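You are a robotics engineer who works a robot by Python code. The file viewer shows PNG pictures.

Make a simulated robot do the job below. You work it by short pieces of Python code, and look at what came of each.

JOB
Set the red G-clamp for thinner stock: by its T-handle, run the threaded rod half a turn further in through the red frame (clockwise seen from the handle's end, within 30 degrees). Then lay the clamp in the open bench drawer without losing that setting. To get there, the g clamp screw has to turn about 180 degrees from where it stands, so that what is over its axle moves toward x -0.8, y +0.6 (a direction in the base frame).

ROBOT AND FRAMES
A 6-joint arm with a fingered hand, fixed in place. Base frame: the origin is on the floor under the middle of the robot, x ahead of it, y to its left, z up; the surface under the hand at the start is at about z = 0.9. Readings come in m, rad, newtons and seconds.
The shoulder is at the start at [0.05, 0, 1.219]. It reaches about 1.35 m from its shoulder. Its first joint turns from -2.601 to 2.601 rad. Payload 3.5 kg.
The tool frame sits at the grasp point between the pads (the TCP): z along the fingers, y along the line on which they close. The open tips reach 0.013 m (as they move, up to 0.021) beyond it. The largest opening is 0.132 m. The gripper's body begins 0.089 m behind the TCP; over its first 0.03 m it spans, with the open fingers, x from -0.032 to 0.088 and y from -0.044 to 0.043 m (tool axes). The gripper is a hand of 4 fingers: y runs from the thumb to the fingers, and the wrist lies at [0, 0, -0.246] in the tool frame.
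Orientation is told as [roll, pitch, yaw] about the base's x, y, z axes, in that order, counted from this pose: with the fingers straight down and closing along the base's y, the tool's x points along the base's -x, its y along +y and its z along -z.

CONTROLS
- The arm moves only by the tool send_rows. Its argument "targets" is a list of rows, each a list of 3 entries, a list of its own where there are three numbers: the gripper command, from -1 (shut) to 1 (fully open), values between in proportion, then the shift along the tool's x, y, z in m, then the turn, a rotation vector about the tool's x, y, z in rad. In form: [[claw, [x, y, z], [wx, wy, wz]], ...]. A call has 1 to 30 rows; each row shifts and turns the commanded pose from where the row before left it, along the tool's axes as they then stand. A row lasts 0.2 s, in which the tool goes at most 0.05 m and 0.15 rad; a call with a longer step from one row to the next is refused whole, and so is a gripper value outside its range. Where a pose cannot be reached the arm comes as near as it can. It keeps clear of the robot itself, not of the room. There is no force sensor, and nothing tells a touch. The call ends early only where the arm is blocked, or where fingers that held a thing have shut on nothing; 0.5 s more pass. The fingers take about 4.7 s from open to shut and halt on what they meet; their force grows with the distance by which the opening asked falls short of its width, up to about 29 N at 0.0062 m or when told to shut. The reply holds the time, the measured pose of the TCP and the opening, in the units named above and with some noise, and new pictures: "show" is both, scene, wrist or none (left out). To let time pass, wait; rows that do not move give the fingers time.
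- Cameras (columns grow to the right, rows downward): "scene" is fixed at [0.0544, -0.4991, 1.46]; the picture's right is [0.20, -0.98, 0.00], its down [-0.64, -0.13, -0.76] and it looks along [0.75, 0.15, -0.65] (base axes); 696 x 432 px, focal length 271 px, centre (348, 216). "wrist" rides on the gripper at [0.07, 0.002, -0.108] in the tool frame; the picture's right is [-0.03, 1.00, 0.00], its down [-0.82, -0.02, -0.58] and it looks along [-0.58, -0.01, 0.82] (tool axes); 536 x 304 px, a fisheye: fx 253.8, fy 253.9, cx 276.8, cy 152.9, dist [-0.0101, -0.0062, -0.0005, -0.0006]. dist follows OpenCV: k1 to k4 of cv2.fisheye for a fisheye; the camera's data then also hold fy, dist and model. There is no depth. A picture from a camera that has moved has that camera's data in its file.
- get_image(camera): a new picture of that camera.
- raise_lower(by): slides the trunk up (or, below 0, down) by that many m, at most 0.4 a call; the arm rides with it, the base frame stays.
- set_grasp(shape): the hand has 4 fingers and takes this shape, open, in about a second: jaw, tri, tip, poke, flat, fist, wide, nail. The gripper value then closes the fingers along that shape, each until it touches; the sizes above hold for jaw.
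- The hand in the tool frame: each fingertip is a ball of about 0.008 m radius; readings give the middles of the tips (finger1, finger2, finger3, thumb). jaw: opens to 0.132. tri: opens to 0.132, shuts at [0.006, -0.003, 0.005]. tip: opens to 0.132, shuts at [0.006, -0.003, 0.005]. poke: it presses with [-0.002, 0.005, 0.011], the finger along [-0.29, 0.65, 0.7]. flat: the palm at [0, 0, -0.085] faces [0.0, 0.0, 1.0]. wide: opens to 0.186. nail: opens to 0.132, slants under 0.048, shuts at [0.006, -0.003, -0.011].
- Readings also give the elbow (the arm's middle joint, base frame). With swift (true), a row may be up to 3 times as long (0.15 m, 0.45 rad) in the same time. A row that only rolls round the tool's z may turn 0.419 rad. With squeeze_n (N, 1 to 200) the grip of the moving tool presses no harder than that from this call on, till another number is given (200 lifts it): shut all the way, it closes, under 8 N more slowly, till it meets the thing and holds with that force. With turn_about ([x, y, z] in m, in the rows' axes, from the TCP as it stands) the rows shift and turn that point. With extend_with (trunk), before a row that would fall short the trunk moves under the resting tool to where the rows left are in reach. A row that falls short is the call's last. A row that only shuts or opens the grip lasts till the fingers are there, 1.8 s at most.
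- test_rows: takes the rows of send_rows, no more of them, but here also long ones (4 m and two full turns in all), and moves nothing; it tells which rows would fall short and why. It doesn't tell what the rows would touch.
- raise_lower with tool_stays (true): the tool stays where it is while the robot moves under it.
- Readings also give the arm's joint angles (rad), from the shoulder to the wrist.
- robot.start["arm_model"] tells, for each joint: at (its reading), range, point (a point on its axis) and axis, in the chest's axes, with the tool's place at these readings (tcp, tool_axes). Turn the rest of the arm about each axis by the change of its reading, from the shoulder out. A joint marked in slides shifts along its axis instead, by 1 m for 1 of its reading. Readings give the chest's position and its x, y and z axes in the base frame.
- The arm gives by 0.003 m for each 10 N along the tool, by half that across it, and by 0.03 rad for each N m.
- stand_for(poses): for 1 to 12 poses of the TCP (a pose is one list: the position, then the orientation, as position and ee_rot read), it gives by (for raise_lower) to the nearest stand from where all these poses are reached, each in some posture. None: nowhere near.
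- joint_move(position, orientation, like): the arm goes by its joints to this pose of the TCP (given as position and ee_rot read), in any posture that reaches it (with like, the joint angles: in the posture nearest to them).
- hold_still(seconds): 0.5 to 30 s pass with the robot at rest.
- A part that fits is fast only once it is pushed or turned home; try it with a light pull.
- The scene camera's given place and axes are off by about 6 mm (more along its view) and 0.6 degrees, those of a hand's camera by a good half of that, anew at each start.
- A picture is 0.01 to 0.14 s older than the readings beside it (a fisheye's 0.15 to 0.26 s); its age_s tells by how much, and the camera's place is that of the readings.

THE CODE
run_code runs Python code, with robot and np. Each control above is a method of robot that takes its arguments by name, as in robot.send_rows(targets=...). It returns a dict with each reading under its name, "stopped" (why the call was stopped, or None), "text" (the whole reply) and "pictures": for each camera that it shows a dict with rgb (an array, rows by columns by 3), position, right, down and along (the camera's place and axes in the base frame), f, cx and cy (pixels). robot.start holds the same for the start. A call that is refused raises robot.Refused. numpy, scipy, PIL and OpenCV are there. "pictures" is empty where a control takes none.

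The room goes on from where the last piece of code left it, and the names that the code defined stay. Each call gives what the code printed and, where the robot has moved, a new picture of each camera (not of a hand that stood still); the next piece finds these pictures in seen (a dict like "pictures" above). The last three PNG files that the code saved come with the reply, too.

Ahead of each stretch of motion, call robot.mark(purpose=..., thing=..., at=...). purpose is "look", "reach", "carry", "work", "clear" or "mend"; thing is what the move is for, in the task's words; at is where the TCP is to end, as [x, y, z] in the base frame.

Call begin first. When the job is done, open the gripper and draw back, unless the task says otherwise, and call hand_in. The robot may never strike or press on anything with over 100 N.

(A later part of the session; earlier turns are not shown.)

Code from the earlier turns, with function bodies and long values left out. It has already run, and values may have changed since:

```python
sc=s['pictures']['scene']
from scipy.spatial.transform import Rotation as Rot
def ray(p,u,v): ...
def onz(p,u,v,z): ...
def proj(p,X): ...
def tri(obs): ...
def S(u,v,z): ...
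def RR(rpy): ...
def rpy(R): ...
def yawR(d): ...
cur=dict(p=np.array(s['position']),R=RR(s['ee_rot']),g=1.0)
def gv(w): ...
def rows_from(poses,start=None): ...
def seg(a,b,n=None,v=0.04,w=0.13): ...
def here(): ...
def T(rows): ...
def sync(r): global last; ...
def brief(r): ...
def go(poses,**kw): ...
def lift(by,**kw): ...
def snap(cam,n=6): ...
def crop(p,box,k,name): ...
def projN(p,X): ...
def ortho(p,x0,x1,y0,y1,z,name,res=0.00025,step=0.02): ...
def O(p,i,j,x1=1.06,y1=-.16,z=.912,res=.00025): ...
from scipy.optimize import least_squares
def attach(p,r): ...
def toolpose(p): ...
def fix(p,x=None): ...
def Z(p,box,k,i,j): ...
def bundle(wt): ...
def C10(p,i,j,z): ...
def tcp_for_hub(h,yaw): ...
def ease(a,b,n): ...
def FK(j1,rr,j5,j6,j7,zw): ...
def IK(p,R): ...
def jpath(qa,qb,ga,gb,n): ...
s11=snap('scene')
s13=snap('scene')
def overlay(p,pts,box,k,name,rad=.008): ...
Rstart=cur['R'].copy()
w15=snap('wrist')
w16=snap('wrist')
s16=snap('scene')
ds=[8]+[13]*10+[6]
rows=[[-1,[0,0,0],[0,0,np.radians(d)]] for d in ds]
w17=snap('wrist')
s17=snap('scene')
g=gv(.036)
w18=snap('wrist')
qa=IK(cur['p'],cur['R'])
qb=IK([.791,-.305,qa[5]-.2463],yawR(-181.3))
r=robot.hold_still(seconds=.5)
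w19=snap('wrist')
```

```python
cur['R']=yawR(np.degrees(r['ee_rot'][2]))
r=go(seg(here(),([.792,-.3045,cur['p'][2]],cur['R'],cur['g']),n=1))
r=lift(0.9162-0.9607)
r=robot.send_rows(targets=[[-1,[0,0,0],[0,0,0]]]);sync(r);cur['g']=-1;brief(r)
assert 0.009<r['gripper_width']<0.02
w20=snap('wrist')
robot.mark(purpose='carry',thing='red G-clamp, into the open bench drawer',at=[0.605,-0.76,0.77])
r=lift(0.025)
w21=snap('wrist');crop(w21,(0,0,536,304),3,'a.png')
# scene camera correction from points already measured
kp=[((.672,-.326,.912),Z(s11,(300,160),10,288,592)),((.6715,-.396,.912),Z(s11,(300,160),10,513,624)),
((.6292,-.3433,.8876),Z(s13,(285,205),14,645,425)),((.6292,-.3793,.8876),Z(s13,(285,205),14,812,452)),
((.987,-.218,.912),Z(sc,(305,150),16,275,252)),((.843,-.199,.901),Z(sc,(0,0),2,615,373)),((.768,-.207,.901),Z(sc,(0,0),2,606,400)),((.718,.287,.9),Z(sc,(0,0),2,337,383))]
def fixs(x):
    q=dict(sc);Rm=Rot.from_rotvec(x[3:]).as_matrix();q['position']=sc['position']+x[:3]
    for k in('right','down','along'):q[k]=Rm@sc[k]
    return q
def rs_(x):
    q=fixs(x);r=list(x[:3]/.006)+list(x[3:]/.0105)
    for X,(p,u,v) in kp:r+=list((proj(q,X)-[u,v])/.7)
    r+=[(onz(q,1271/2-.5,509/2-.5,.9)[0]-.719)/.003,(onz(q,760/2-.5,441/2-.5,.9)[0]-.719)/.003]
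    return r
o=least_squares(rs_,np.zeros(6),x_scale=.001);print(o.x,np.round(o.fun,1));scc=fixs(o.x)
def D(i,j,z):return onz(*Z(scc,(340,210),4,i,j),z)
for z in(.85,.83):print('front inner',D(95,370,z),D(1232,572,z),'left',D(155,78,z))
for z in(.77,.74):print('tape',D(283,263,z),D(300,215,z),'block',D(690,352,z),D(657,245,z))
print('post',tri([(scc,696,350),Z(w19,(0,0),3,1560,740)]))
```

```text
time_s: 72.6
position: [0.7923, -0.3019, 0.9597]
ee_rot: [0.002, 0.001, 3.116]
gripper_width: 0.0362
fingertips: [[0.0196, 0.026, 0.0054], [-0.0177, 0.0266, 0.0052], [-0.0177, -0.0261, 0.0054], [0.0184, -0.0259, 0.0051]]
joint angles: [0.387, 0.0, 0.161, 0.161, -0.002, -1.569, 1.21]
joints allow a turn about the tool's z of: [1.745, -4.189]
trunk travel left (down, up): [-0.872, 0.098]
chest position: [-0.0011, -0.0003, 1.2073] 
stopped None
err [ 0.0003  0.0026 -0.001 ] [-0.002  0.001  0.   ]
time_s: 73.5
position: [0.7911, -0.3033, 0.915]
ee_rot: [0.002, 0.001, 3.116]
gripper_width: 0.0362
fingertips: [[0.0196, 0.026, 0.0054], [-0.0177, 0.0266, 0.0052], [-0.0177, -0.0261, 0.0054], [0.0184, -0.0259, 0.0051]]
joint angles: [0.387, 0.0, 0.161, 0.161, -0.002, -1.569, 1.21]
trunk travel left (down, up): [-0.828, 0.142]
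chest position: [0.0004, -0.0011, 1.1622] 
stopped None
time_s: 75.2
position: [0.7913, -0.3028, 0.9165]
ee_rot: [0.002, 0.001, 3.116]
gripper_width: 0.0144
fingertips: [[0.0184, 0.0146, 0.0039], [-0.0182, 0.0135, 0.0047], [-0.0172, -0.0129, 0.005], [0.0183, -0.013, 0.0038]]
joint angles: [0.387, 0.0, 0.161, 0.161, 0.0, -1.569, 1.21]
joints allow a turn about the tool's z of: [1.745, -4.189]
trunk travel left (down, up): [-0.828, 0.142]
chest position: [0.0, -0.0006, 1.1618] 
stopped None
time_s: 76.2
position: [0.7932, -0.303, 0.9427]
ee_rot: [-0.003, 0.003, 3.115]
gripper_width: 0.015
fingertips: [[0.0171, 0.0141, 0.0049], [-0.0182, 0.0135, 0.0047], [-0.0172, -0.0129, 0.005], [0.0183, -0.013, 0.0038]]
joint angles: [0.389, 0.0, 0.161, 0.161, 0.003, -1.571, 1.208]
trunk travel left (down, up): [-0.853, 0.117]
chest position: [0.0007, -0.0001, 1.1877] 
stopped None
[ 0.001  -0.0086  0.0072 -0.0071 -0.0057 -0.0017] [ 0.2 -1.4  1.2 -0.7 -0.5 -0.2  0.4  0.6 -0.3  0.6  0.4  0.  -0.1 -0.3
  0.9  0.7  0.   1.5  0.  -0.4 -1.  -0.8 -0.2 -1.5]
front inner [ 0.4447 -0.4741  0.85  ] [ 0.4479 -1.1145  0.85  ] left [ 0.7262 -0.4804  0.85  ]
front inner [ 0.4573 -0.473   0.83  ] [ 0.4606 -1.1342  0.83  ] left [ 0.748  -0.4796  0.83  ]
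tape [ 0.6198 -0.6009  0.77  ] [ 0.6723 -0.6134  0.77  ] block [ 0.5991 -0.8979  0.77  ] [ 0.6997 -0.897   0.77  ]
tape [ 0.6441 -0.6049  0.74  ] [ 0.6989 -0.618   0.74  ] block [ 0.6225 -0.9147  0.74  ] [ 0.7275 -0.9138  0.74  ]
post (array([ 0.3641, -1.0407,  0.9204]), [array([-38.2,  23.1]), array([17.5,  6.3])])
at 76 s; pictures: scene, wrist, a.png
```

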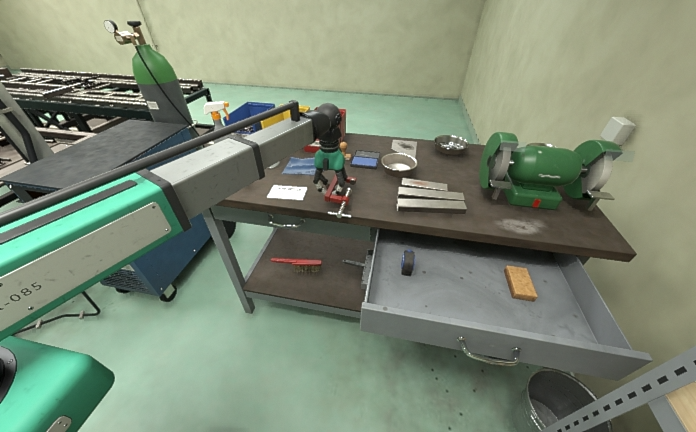

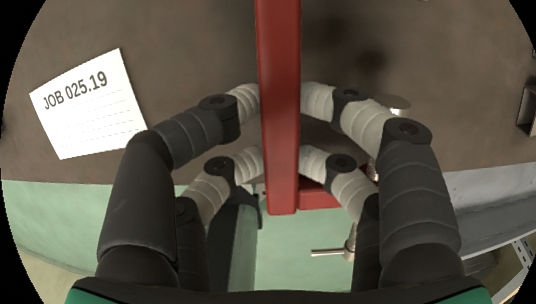

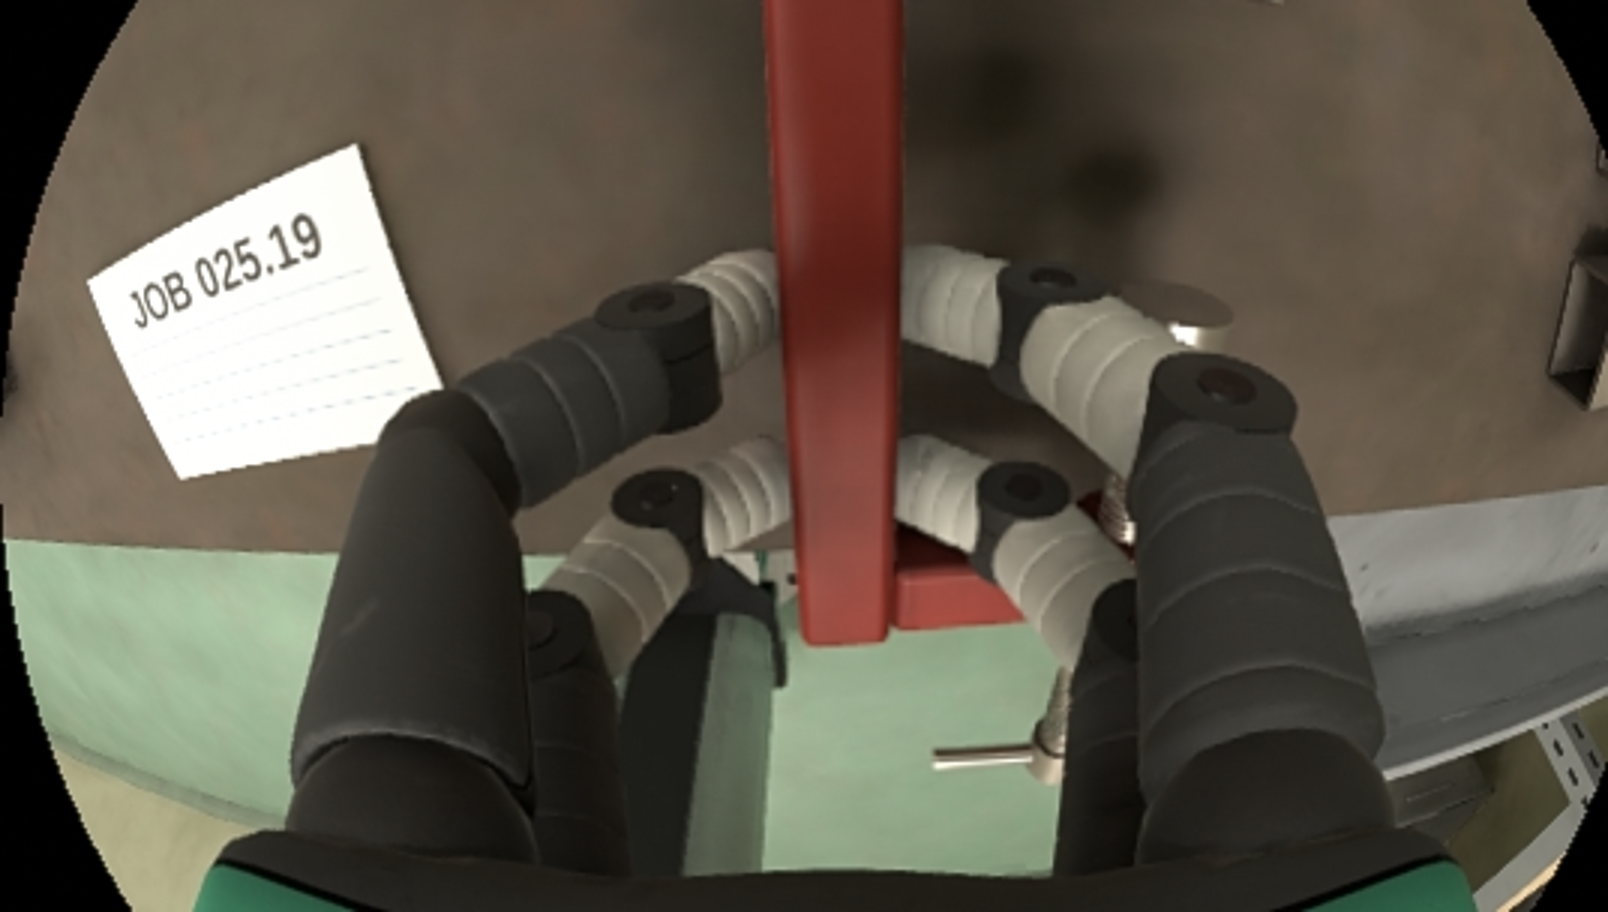

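```python
y0=np.degrees(last['ee_rot'][2])-360
cur['R']=yawR(y0);z=cur['p'][2];n=18
w=np.minimum(1,np.minimum(np.arange(1,n+1),np.arange(n,0,-1))/4);ts=np.cumsum(w)/w.sum()
A,B,C=cur['p'].copy(),np.array([.60,-.38,z]),np.array([.598,-.765,z])
P=[((1-t)**2*A+2*t*(1-t)*B+t*t*C,yawR(y0+(-268-y0)*t),-1) for t in ts]
print(max(np.linalg.norm(x[1]) for x in rows_from(P)))
r=go(P)
r=robot.hold_still(seconds=.5);sync(r)
w22=snap('wrist');crop(w22,(0,0,536,304),3,'a.png')
s22=snap('scene');crop(s22,(340,210,660,390),4,'b.png')
```

```text
0.04600406187970893
NOT SENT would fall short: row 16 (row 16: the arm can't take that pose from this posture; short by 0.036 m and 0.07 rad; another posture of the arm reaches the last pose; with extend_with the robot looks for a place from which the rows are in reach)
fingertips at the last pose, as now bent (base frame): [[0.583, -0.784, 0.937], [0.582, -0.748, 0.937], [0.609, -0.747, 0.937], [0.61, -0.783, 0.938]]
Traceback (most recent call last):
  File "code36", line 8, in <module>
    r=go(P)
  File "code7", line 12, in go
    print('NOT SENT',t);raise RuntimeError('unreachable')
                        ^^^^^^^^^^^^^^^^^^^^^^^^^^^^^^^^^
RuntimeError: unreachable
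at 76 s; pictures: scene, wrist
```

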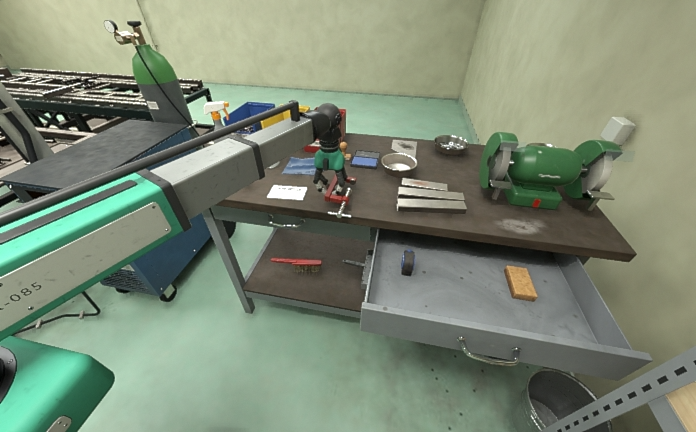

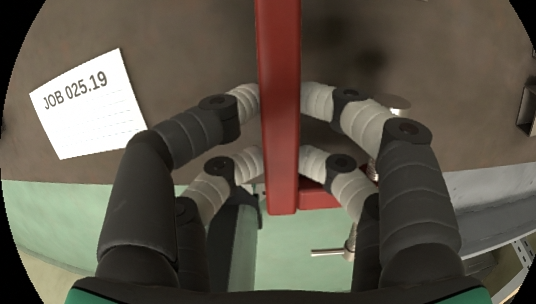

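```python
sync(last)
def mk(dz): return [((1-t)**2*A+2*t*(1-t)*B+t*t*C+[0,0,dz*t],yawR(y0+(-268-y0)*t),-1) for t in ts]
ok=[dz for dz in np.arange(-.006,.0061,.001) if robot.test_rows(targets=rows_from(mk(dz)))['text'].startswith('every')]
print(np.array(ok))
r=go(mk(np.mean(ok)))
r=robot.hold_still(seconds=.5);sync(r)
w22=snap('wrist');crop(w22,(0,0,536,304),3,'a.png')
s22=snap('scene');crop(s22,(340,160,660,390),4,'b.png')
```

```text
[-0.005 -0.004 -0.003]
time_s: 77.9
position: [0.6815, -0.3954, 0.9424]
ee_rot: [0.007, 0.001, 2.595]
gripper_width: 0.015
fingertips: [[0.0171, 0.0141, 0.0049], [-0.0182, 0.0135, 0.0047], [-0.0172, -0.0129, 0.005], [0.0183, -0.013, 0.0038]]
joint angles: [0.557, 0.0, 0.133, 0.133, -0.005, -1.567, 1.562]
out of reach, approached as far as the arm can: row 7 (row 7: the arm can't take that pose from this posture; short by 0.01 m and 0.035 rad)
joints allow a turn about the tool's z of: [1.396, -4.538]
trunk travel left (down, up): [-0.853, 0.117]
chest position: [0.0007, 0.0002, 1.1877] 
stopped None
err [0.0835 0.3696 0.0037] [-0.0059  0.0044 -0.9893]
at 78 s; pictures: scene, wrist, a.png, b.png
```

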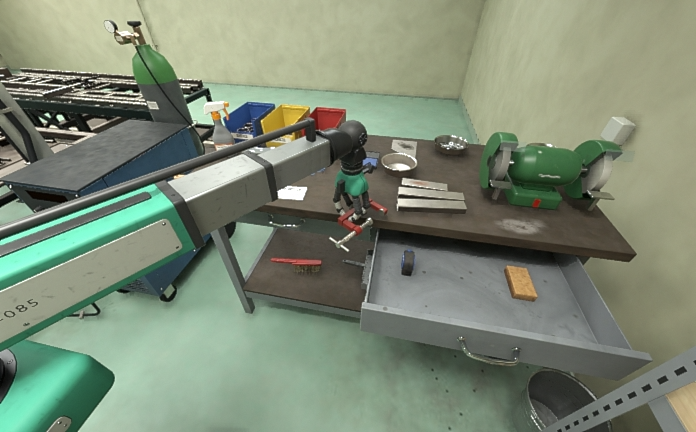

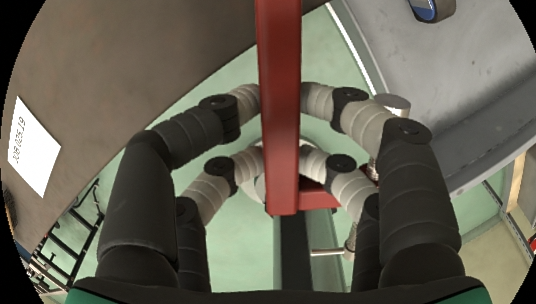

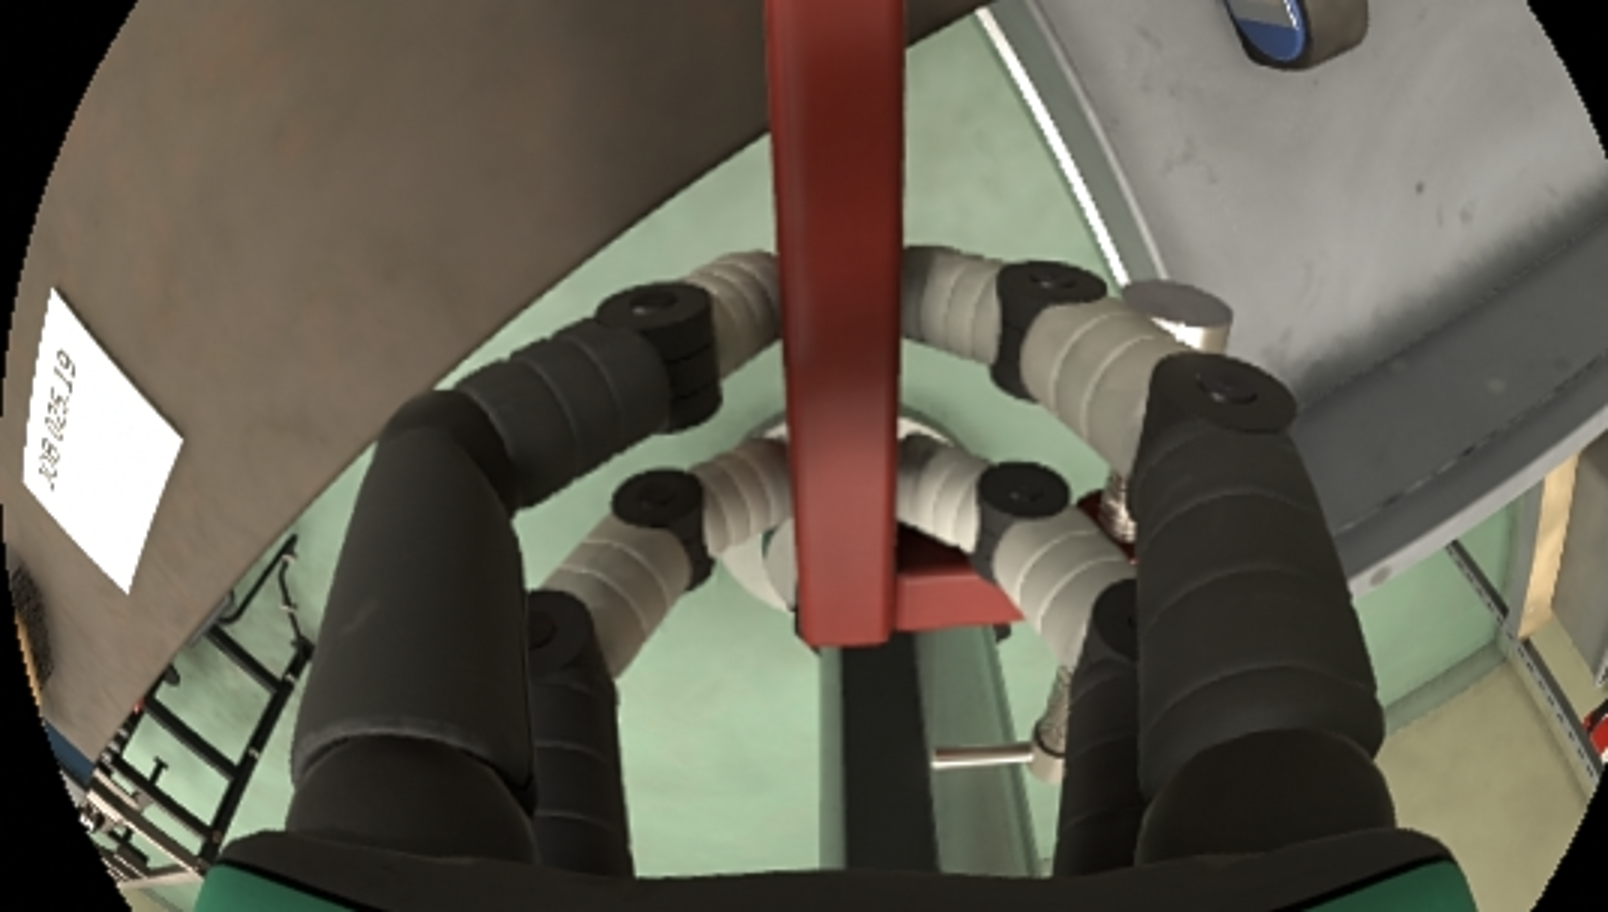

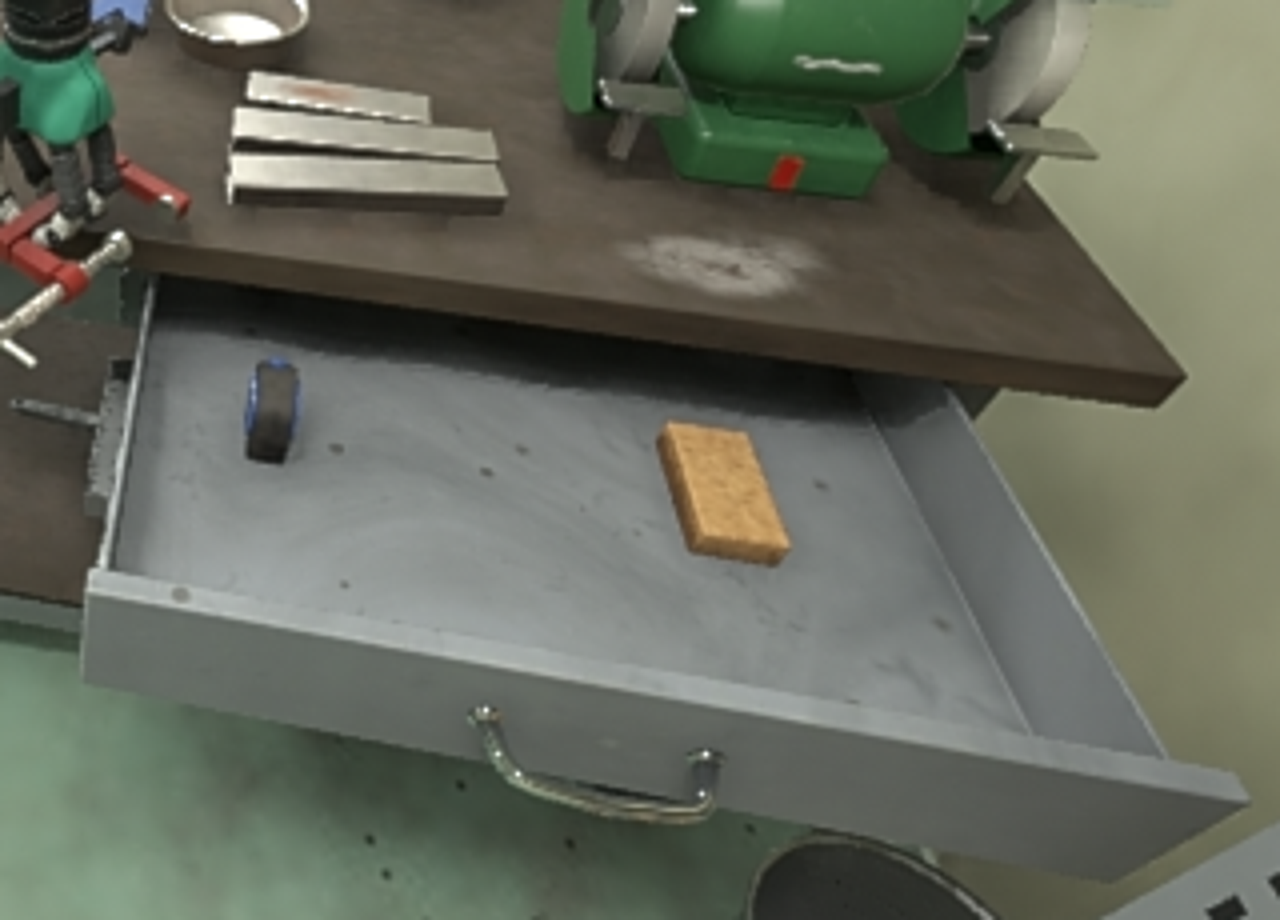

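```python
print('floor speck',tri([Z(w22,(0,0),3,1419,187),Z(scc,(340,160),4,345,584)]))
print('front top speck',tri([Z(w22,(0,0),3,1380,577),Z(scc,(340,160),4,181,594)]))
y0=np.degrees(last['ee_rot'][2])-360;z=cur['p'][2];n=13
w=np.minimum(1,np.minimum(np.arange(1,n+1),np.arange(n,0,-1))/4);ts=np.cumsum(w)/w.sum()
A,B,C=cur['p'].copy(),np.array([.605,-.50,z]),np.array([.598,-.765,z])
def mk(d0,d1): return [((1-t)**2*A+2*t*(1-t)*B+t*t*C+[0,0,d0+(d1-d0)*t],yawR(y0+(-268-y0)*t),-1) for t in ts]
ds=np.arange(-.006,.0041,.001);print(ds)
for d0 in ds: print(round(d0,3),''.join('#' if robot.test_rows(targets=rows_from(mk(d0,d1)))['text'].startswith('every') else '.' for d1 in ds))
print(last['position'],last['ee_rot'])
```

```text
floor speck (array([ 0.5392, -0.6546,  0.7437]), [array([-1. ,  0.7]), array([ 0.7, -0.3])])
front top speck (array([ 0.4365, -0.5317,  0.8548]), [array([-1.3,  0.7]), array([ 0.8, -0.1])])
[-0.006 -0.005 -0.004 -0.003 -0.002 -0.001  0.     0.001  0.002  0.003
  0.004]
-0.006 ...........
-0.005 ...........
-0.004 ...........
-0.003 ....####...
-0.002 ....####...
-0.001 ...#####...
0.0 ...#####...
0.001 ...#####...
0.002 ...........
0.003 ...........
0.004 ...........
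[0.6817, -0.3954, 0.9425] [0.009, 0.0, 2.596]
at 78 s; pictures: scene, wrist
```

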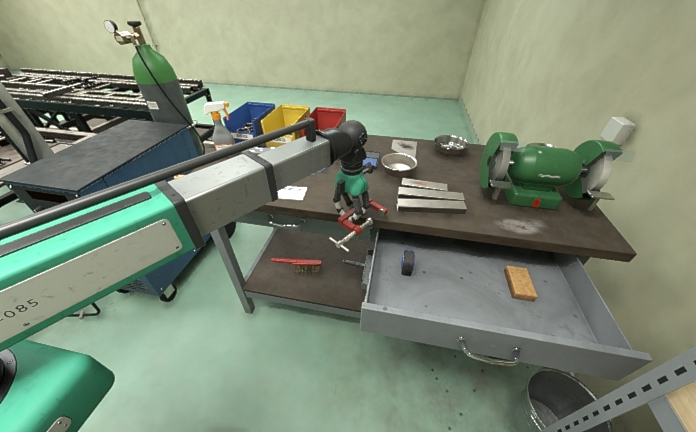

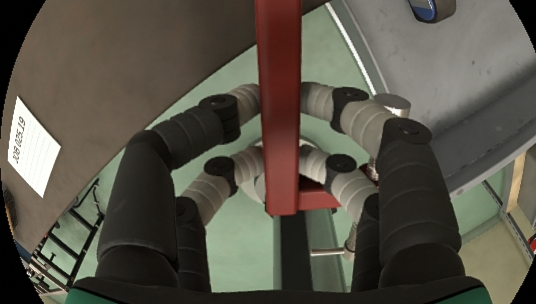

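```python
r=go(mk(-.001,-.001))
r=robot.hold_still(seconds=.5);sync(r)
w23=snap('wrist');crop(w23,(0,0,536,304),3,'a.png')
ortho(w23,.40,.76,-.90,-.48,.744,'b.png',res=.0004)
ortho(w22,.40,.76,-.90,-.48,.744,'c.png',res=.0004)
```

```text
time_s: 81.4
position: [0.5976, -0.7648, 0.942]
ee_rot: [-0.003, -0.004, 1.605]
gripper_width: 0.015
fingertips: [[0.0171, 0.0141, 0.0049], [-0.0182, 0.0135, 0.0047], [-0.0178, -0.013, 0.0031], [0.0183, -0.013, 0.0038]]
joint angles: [0.949, 0.0, 0.23, 0.23, 0.005, -1.573, 2.159]
joints allow a turn about the tool's z of: [0.698, -5.061]
trunk travel left (down, up): [-0.853, 0.117]
chest position: [0.0006, -0.0003, 1.1877] 
stopped None
err [-0.0004  0.0002  0.0005] [ 0.003  -0.004   0.0007]
at 82 s; pictures: scene, wrist, a.png, b.png, c.png
```

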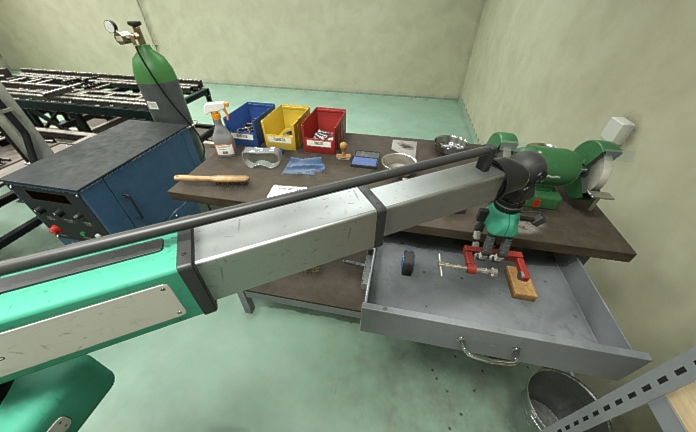

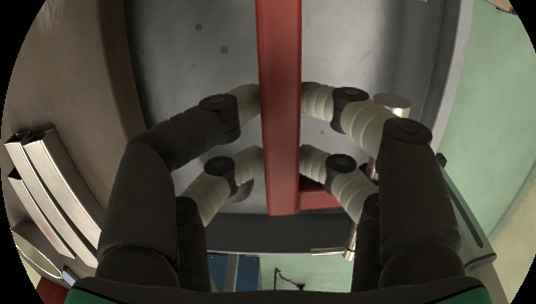

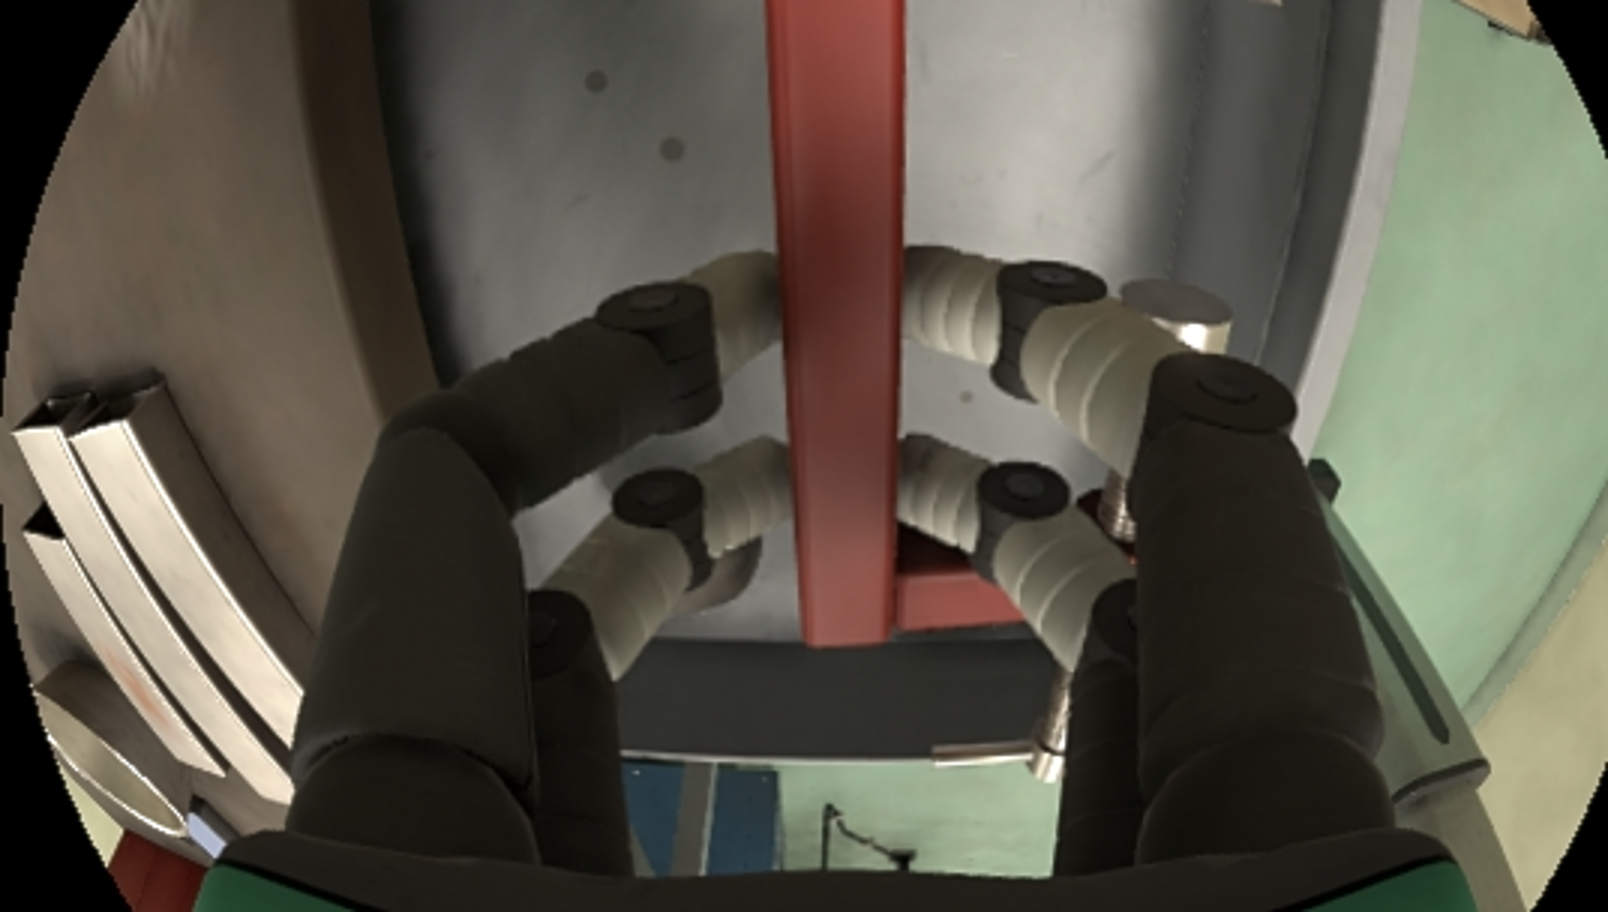

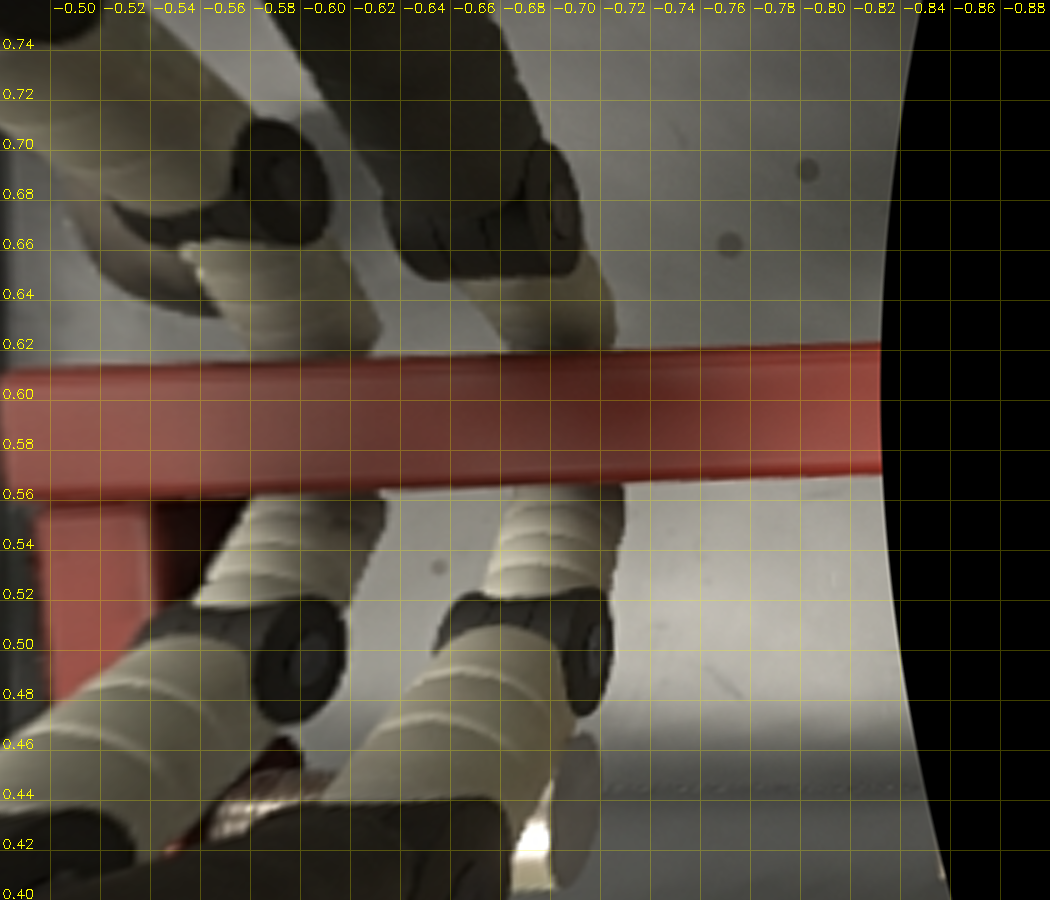

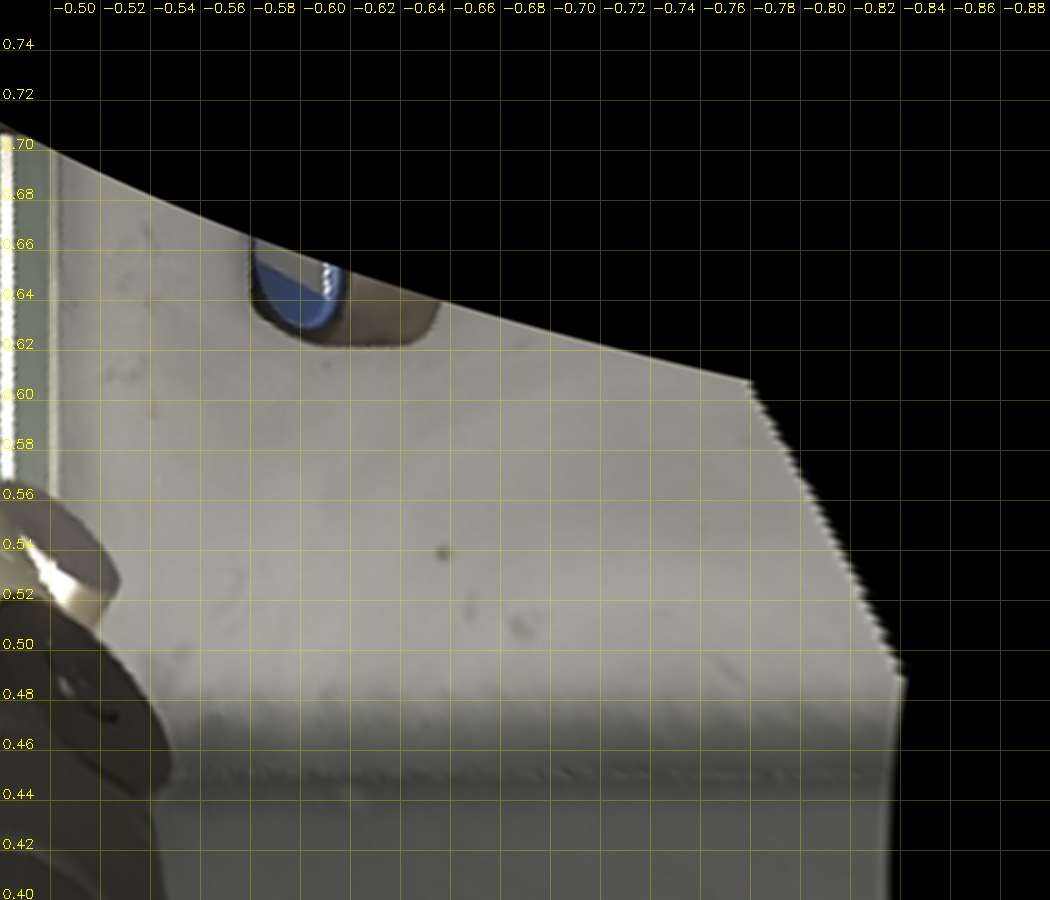

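```python
print(tri([Z(w22,(0,0),3,1419,187),Z(w23,(0,0),3,966,397)]))
print(tri([Z(w23,(0,0),3,596,81),Z(scc,(340,160),4,521,450)]),tri([Z(w23,(0,0),3,672,150),Z(scc,(340,160),4,487,471)]))
r=lift(0.772-0.942)
r=robot.hold_still(seconds=.5);sync(r);brief(r)
w24=snap('wrist');crop(w24,(0,0,536,304),3,'a.png')
s24=snap('scene');crop(s24,(380,220,560,350),6,'b.png')
```

```text
(array([ 0.5361, -0.6569,  0.7437]), [array([0.3, 1.9]), array([-1.8, -0.9])])
(array([ 0.6946, -0.8011,  0.7418]), [array([-1.3,  1.6]), array([0.6, 0.6])]) (array([ 0.664 , -0.7698,  0.7446]), [array([-1.4,  1.7]), array([0.6, 0.7])])
time_s: 84.3
position: [0.5973, -0.7651, 0.7723]
ee_rot: [-0.003, -0.004, 1.605]
gripper_width: 0.0152
fingertips: [[0.0171, 0.0141, 0.0049], [-0.0182, 0.0135, 0.0047], [-0.0178, -0.013, 0.0031], [0.0183, -0.013, 0.0038]]
joint angles: [0.951, 0.0, 0.23, 0.23, 0.005, -1.571, 2.157]
trunk travel left (down, up): [-0.683, 0.287]
chest position: [0.0007, -0.0003, 1.0179] 
stopped None
time_s: 84.8
position: [0.5973, -0.7651, 0.7724]
ee_rot: [-0.003, -0.004, 1.605]
gripper_width: 0.0152
fingertips: [[0.0171, 0.0141, 0.0049], [-0.0182, 0.0135, 0.0047], [-0.0178, -0.013, 0.0031], [0.0183, -0.013, 0.0038]]
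joint angles: [0.951, 0.0, 0.23, 0.23, 0.005, -1.571, 2.157]
trunk travel left (down, up): [-0.683, 0.287]
chest position: [0.0007, -0.0003, 1.018] 
stopped None
at 85 s; pictures: scene, wrist, a.png, b.png
```

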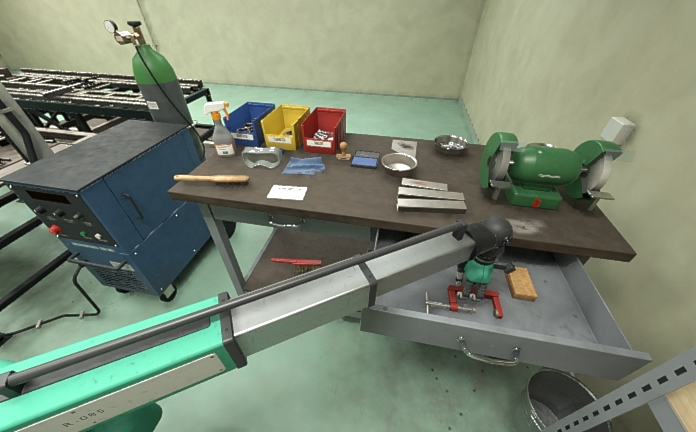

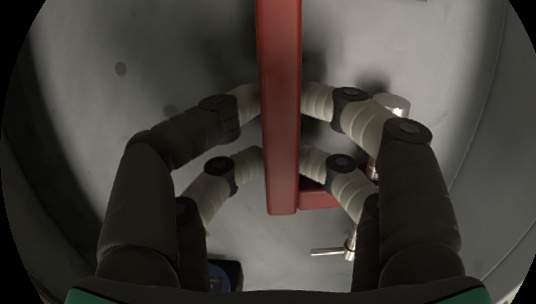

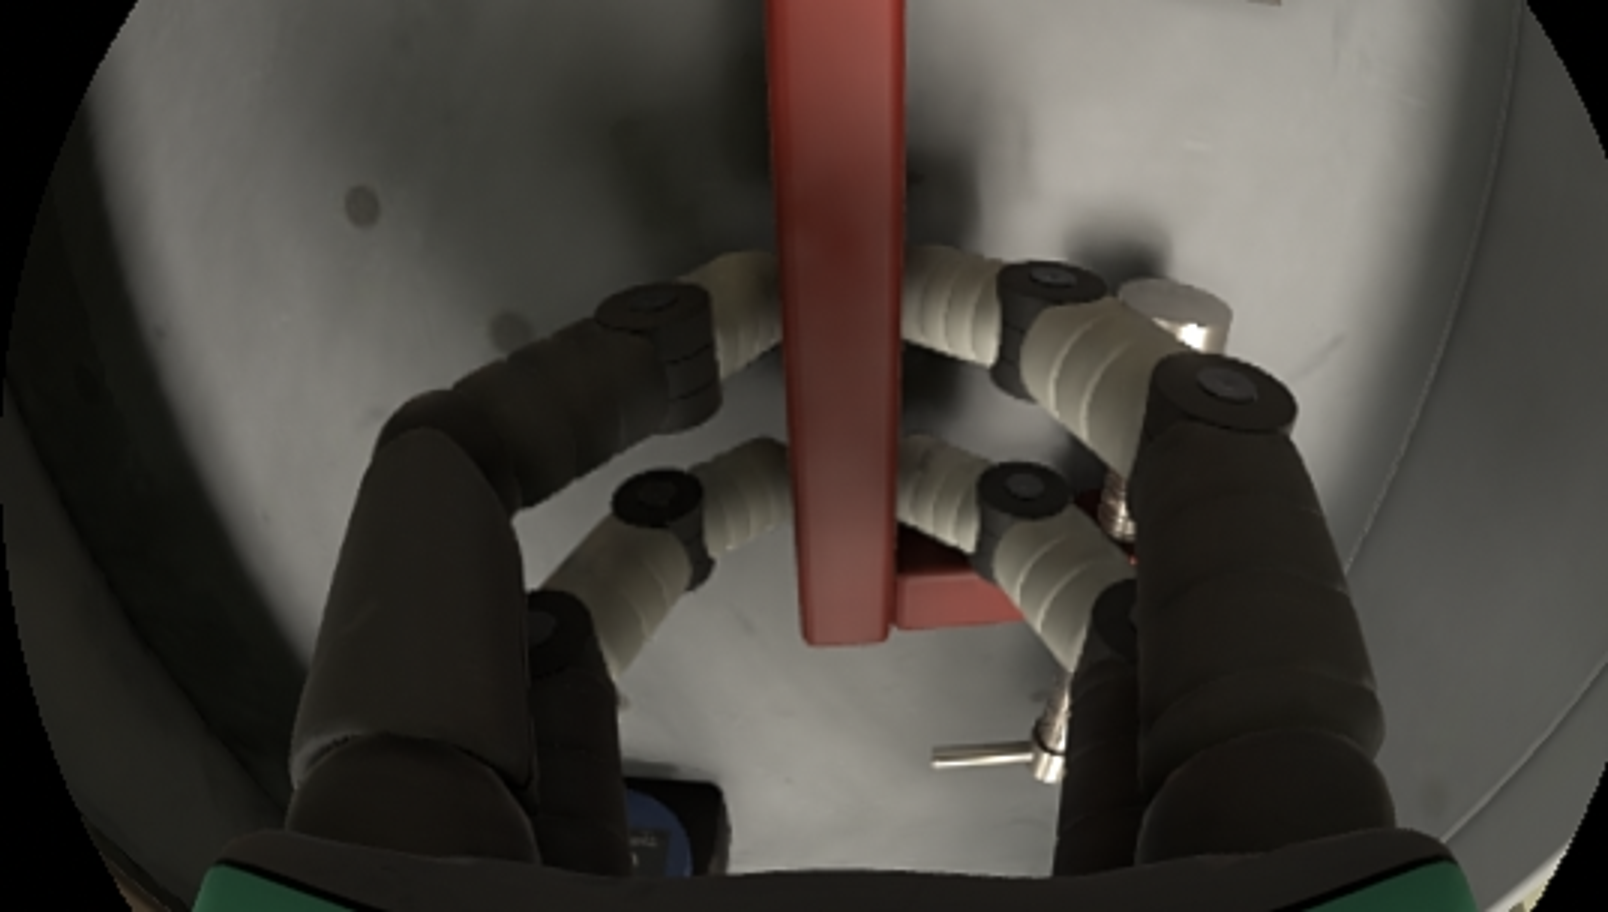

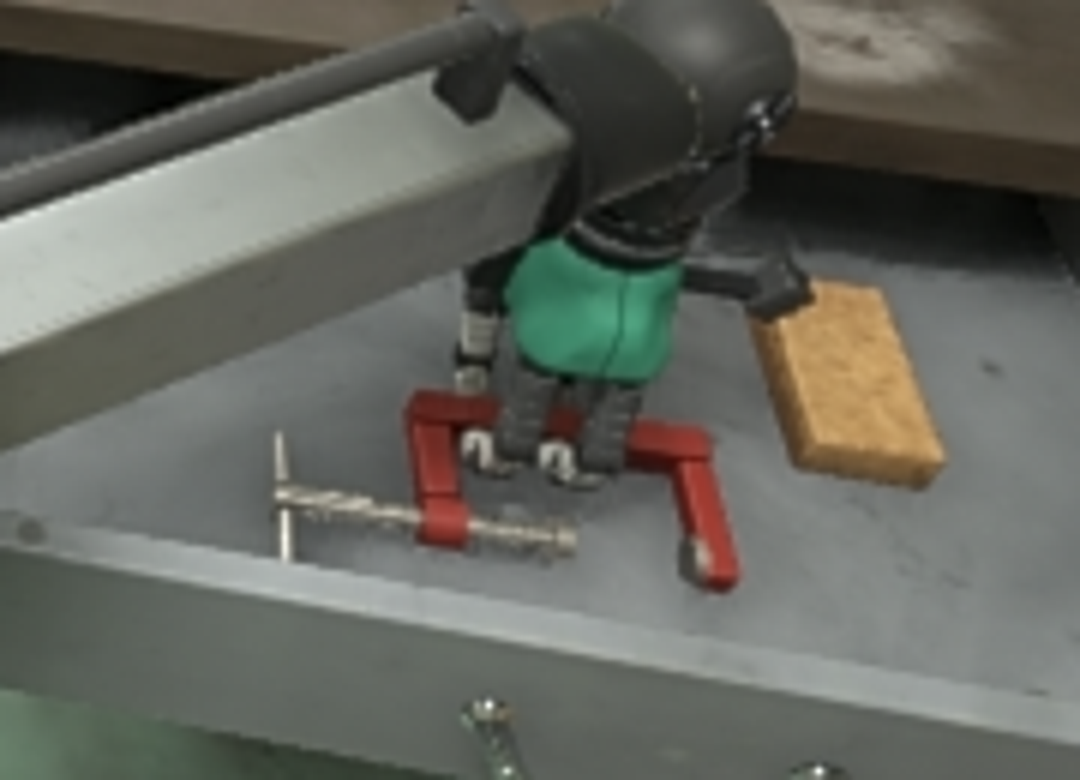

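```python
f1=tri([Z(w23,(0,0),3,596,81),Z(w24,(0,0),3,363,207)]);f2=tri([Z(w23,(0,0),3,672,150),Z(w24,(0,0),3,510,333)]);print(f1,f2)
zf=(f1[0][2]+f2[0][2])/2
assert .738<zf<.752
r=lift((zf+.744)/2+.0145-0.7723)
r=robot.hold_still(seconds=.5);sync(r);brief(r)
w25=snap('wrist');crop(w25,(0,0,536,304),3,'a.png');crop(w20,(0,0,536,304),3,'b.png')
```

```text
(array([ 0.6909, -0.8028,  0.7468]), [array([0.3, 0.6]), array([-0.6, -1.2])]) (array([ 0.6611, -0.7723,  0.748 ]), [array([0.2, 0.2]), array([-0.5, -0.4])])
time_s: 85.5
position: [0.5982, -0.7636, 0.7616]
ee_rot: [0.0, 0.002, 1.605]
gripper_width: 0.0157
fingertips: [[0.0177, 0.0137, 0.0033], [-0.0181, 0.0136, 0.0049], [-0.0182, -0.0132, 0.005], [0.0183, -0.013, 0.0038]]
joint angles: [0.949, 0.0, 0.23, 0.23, 0.0, -1.571, 2.159]
trunk travel left (down, up): [-0.671, 0.299]
chest position: [-0.001, 0.0004, 1.0068] 
stopped None
time_s: 86.0
position: [0.5982, -0.7636, 0.7616]
ee_rot: [0.0, 0.002, 1.605]
gripper_width: 0.0157
fingertips: [[0.0177, 0.0137, 0.0033], [-0.0181, 0.0136, 0.0049], [-0.0182, -0.0132, 0.005], [0.0183, -0.013, 0.0038]]
joint angles: [0.948, 0.0, 0.23, 0.23, -0.002, -1.571, 2.161]
trunk travel left (down, up): [-0.671, 0.299]
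chest position: [-0.001, 0.0003, 1.0069] 
stopped None
at 86 s; pictures: scene, wrist, a.png, b.png
```

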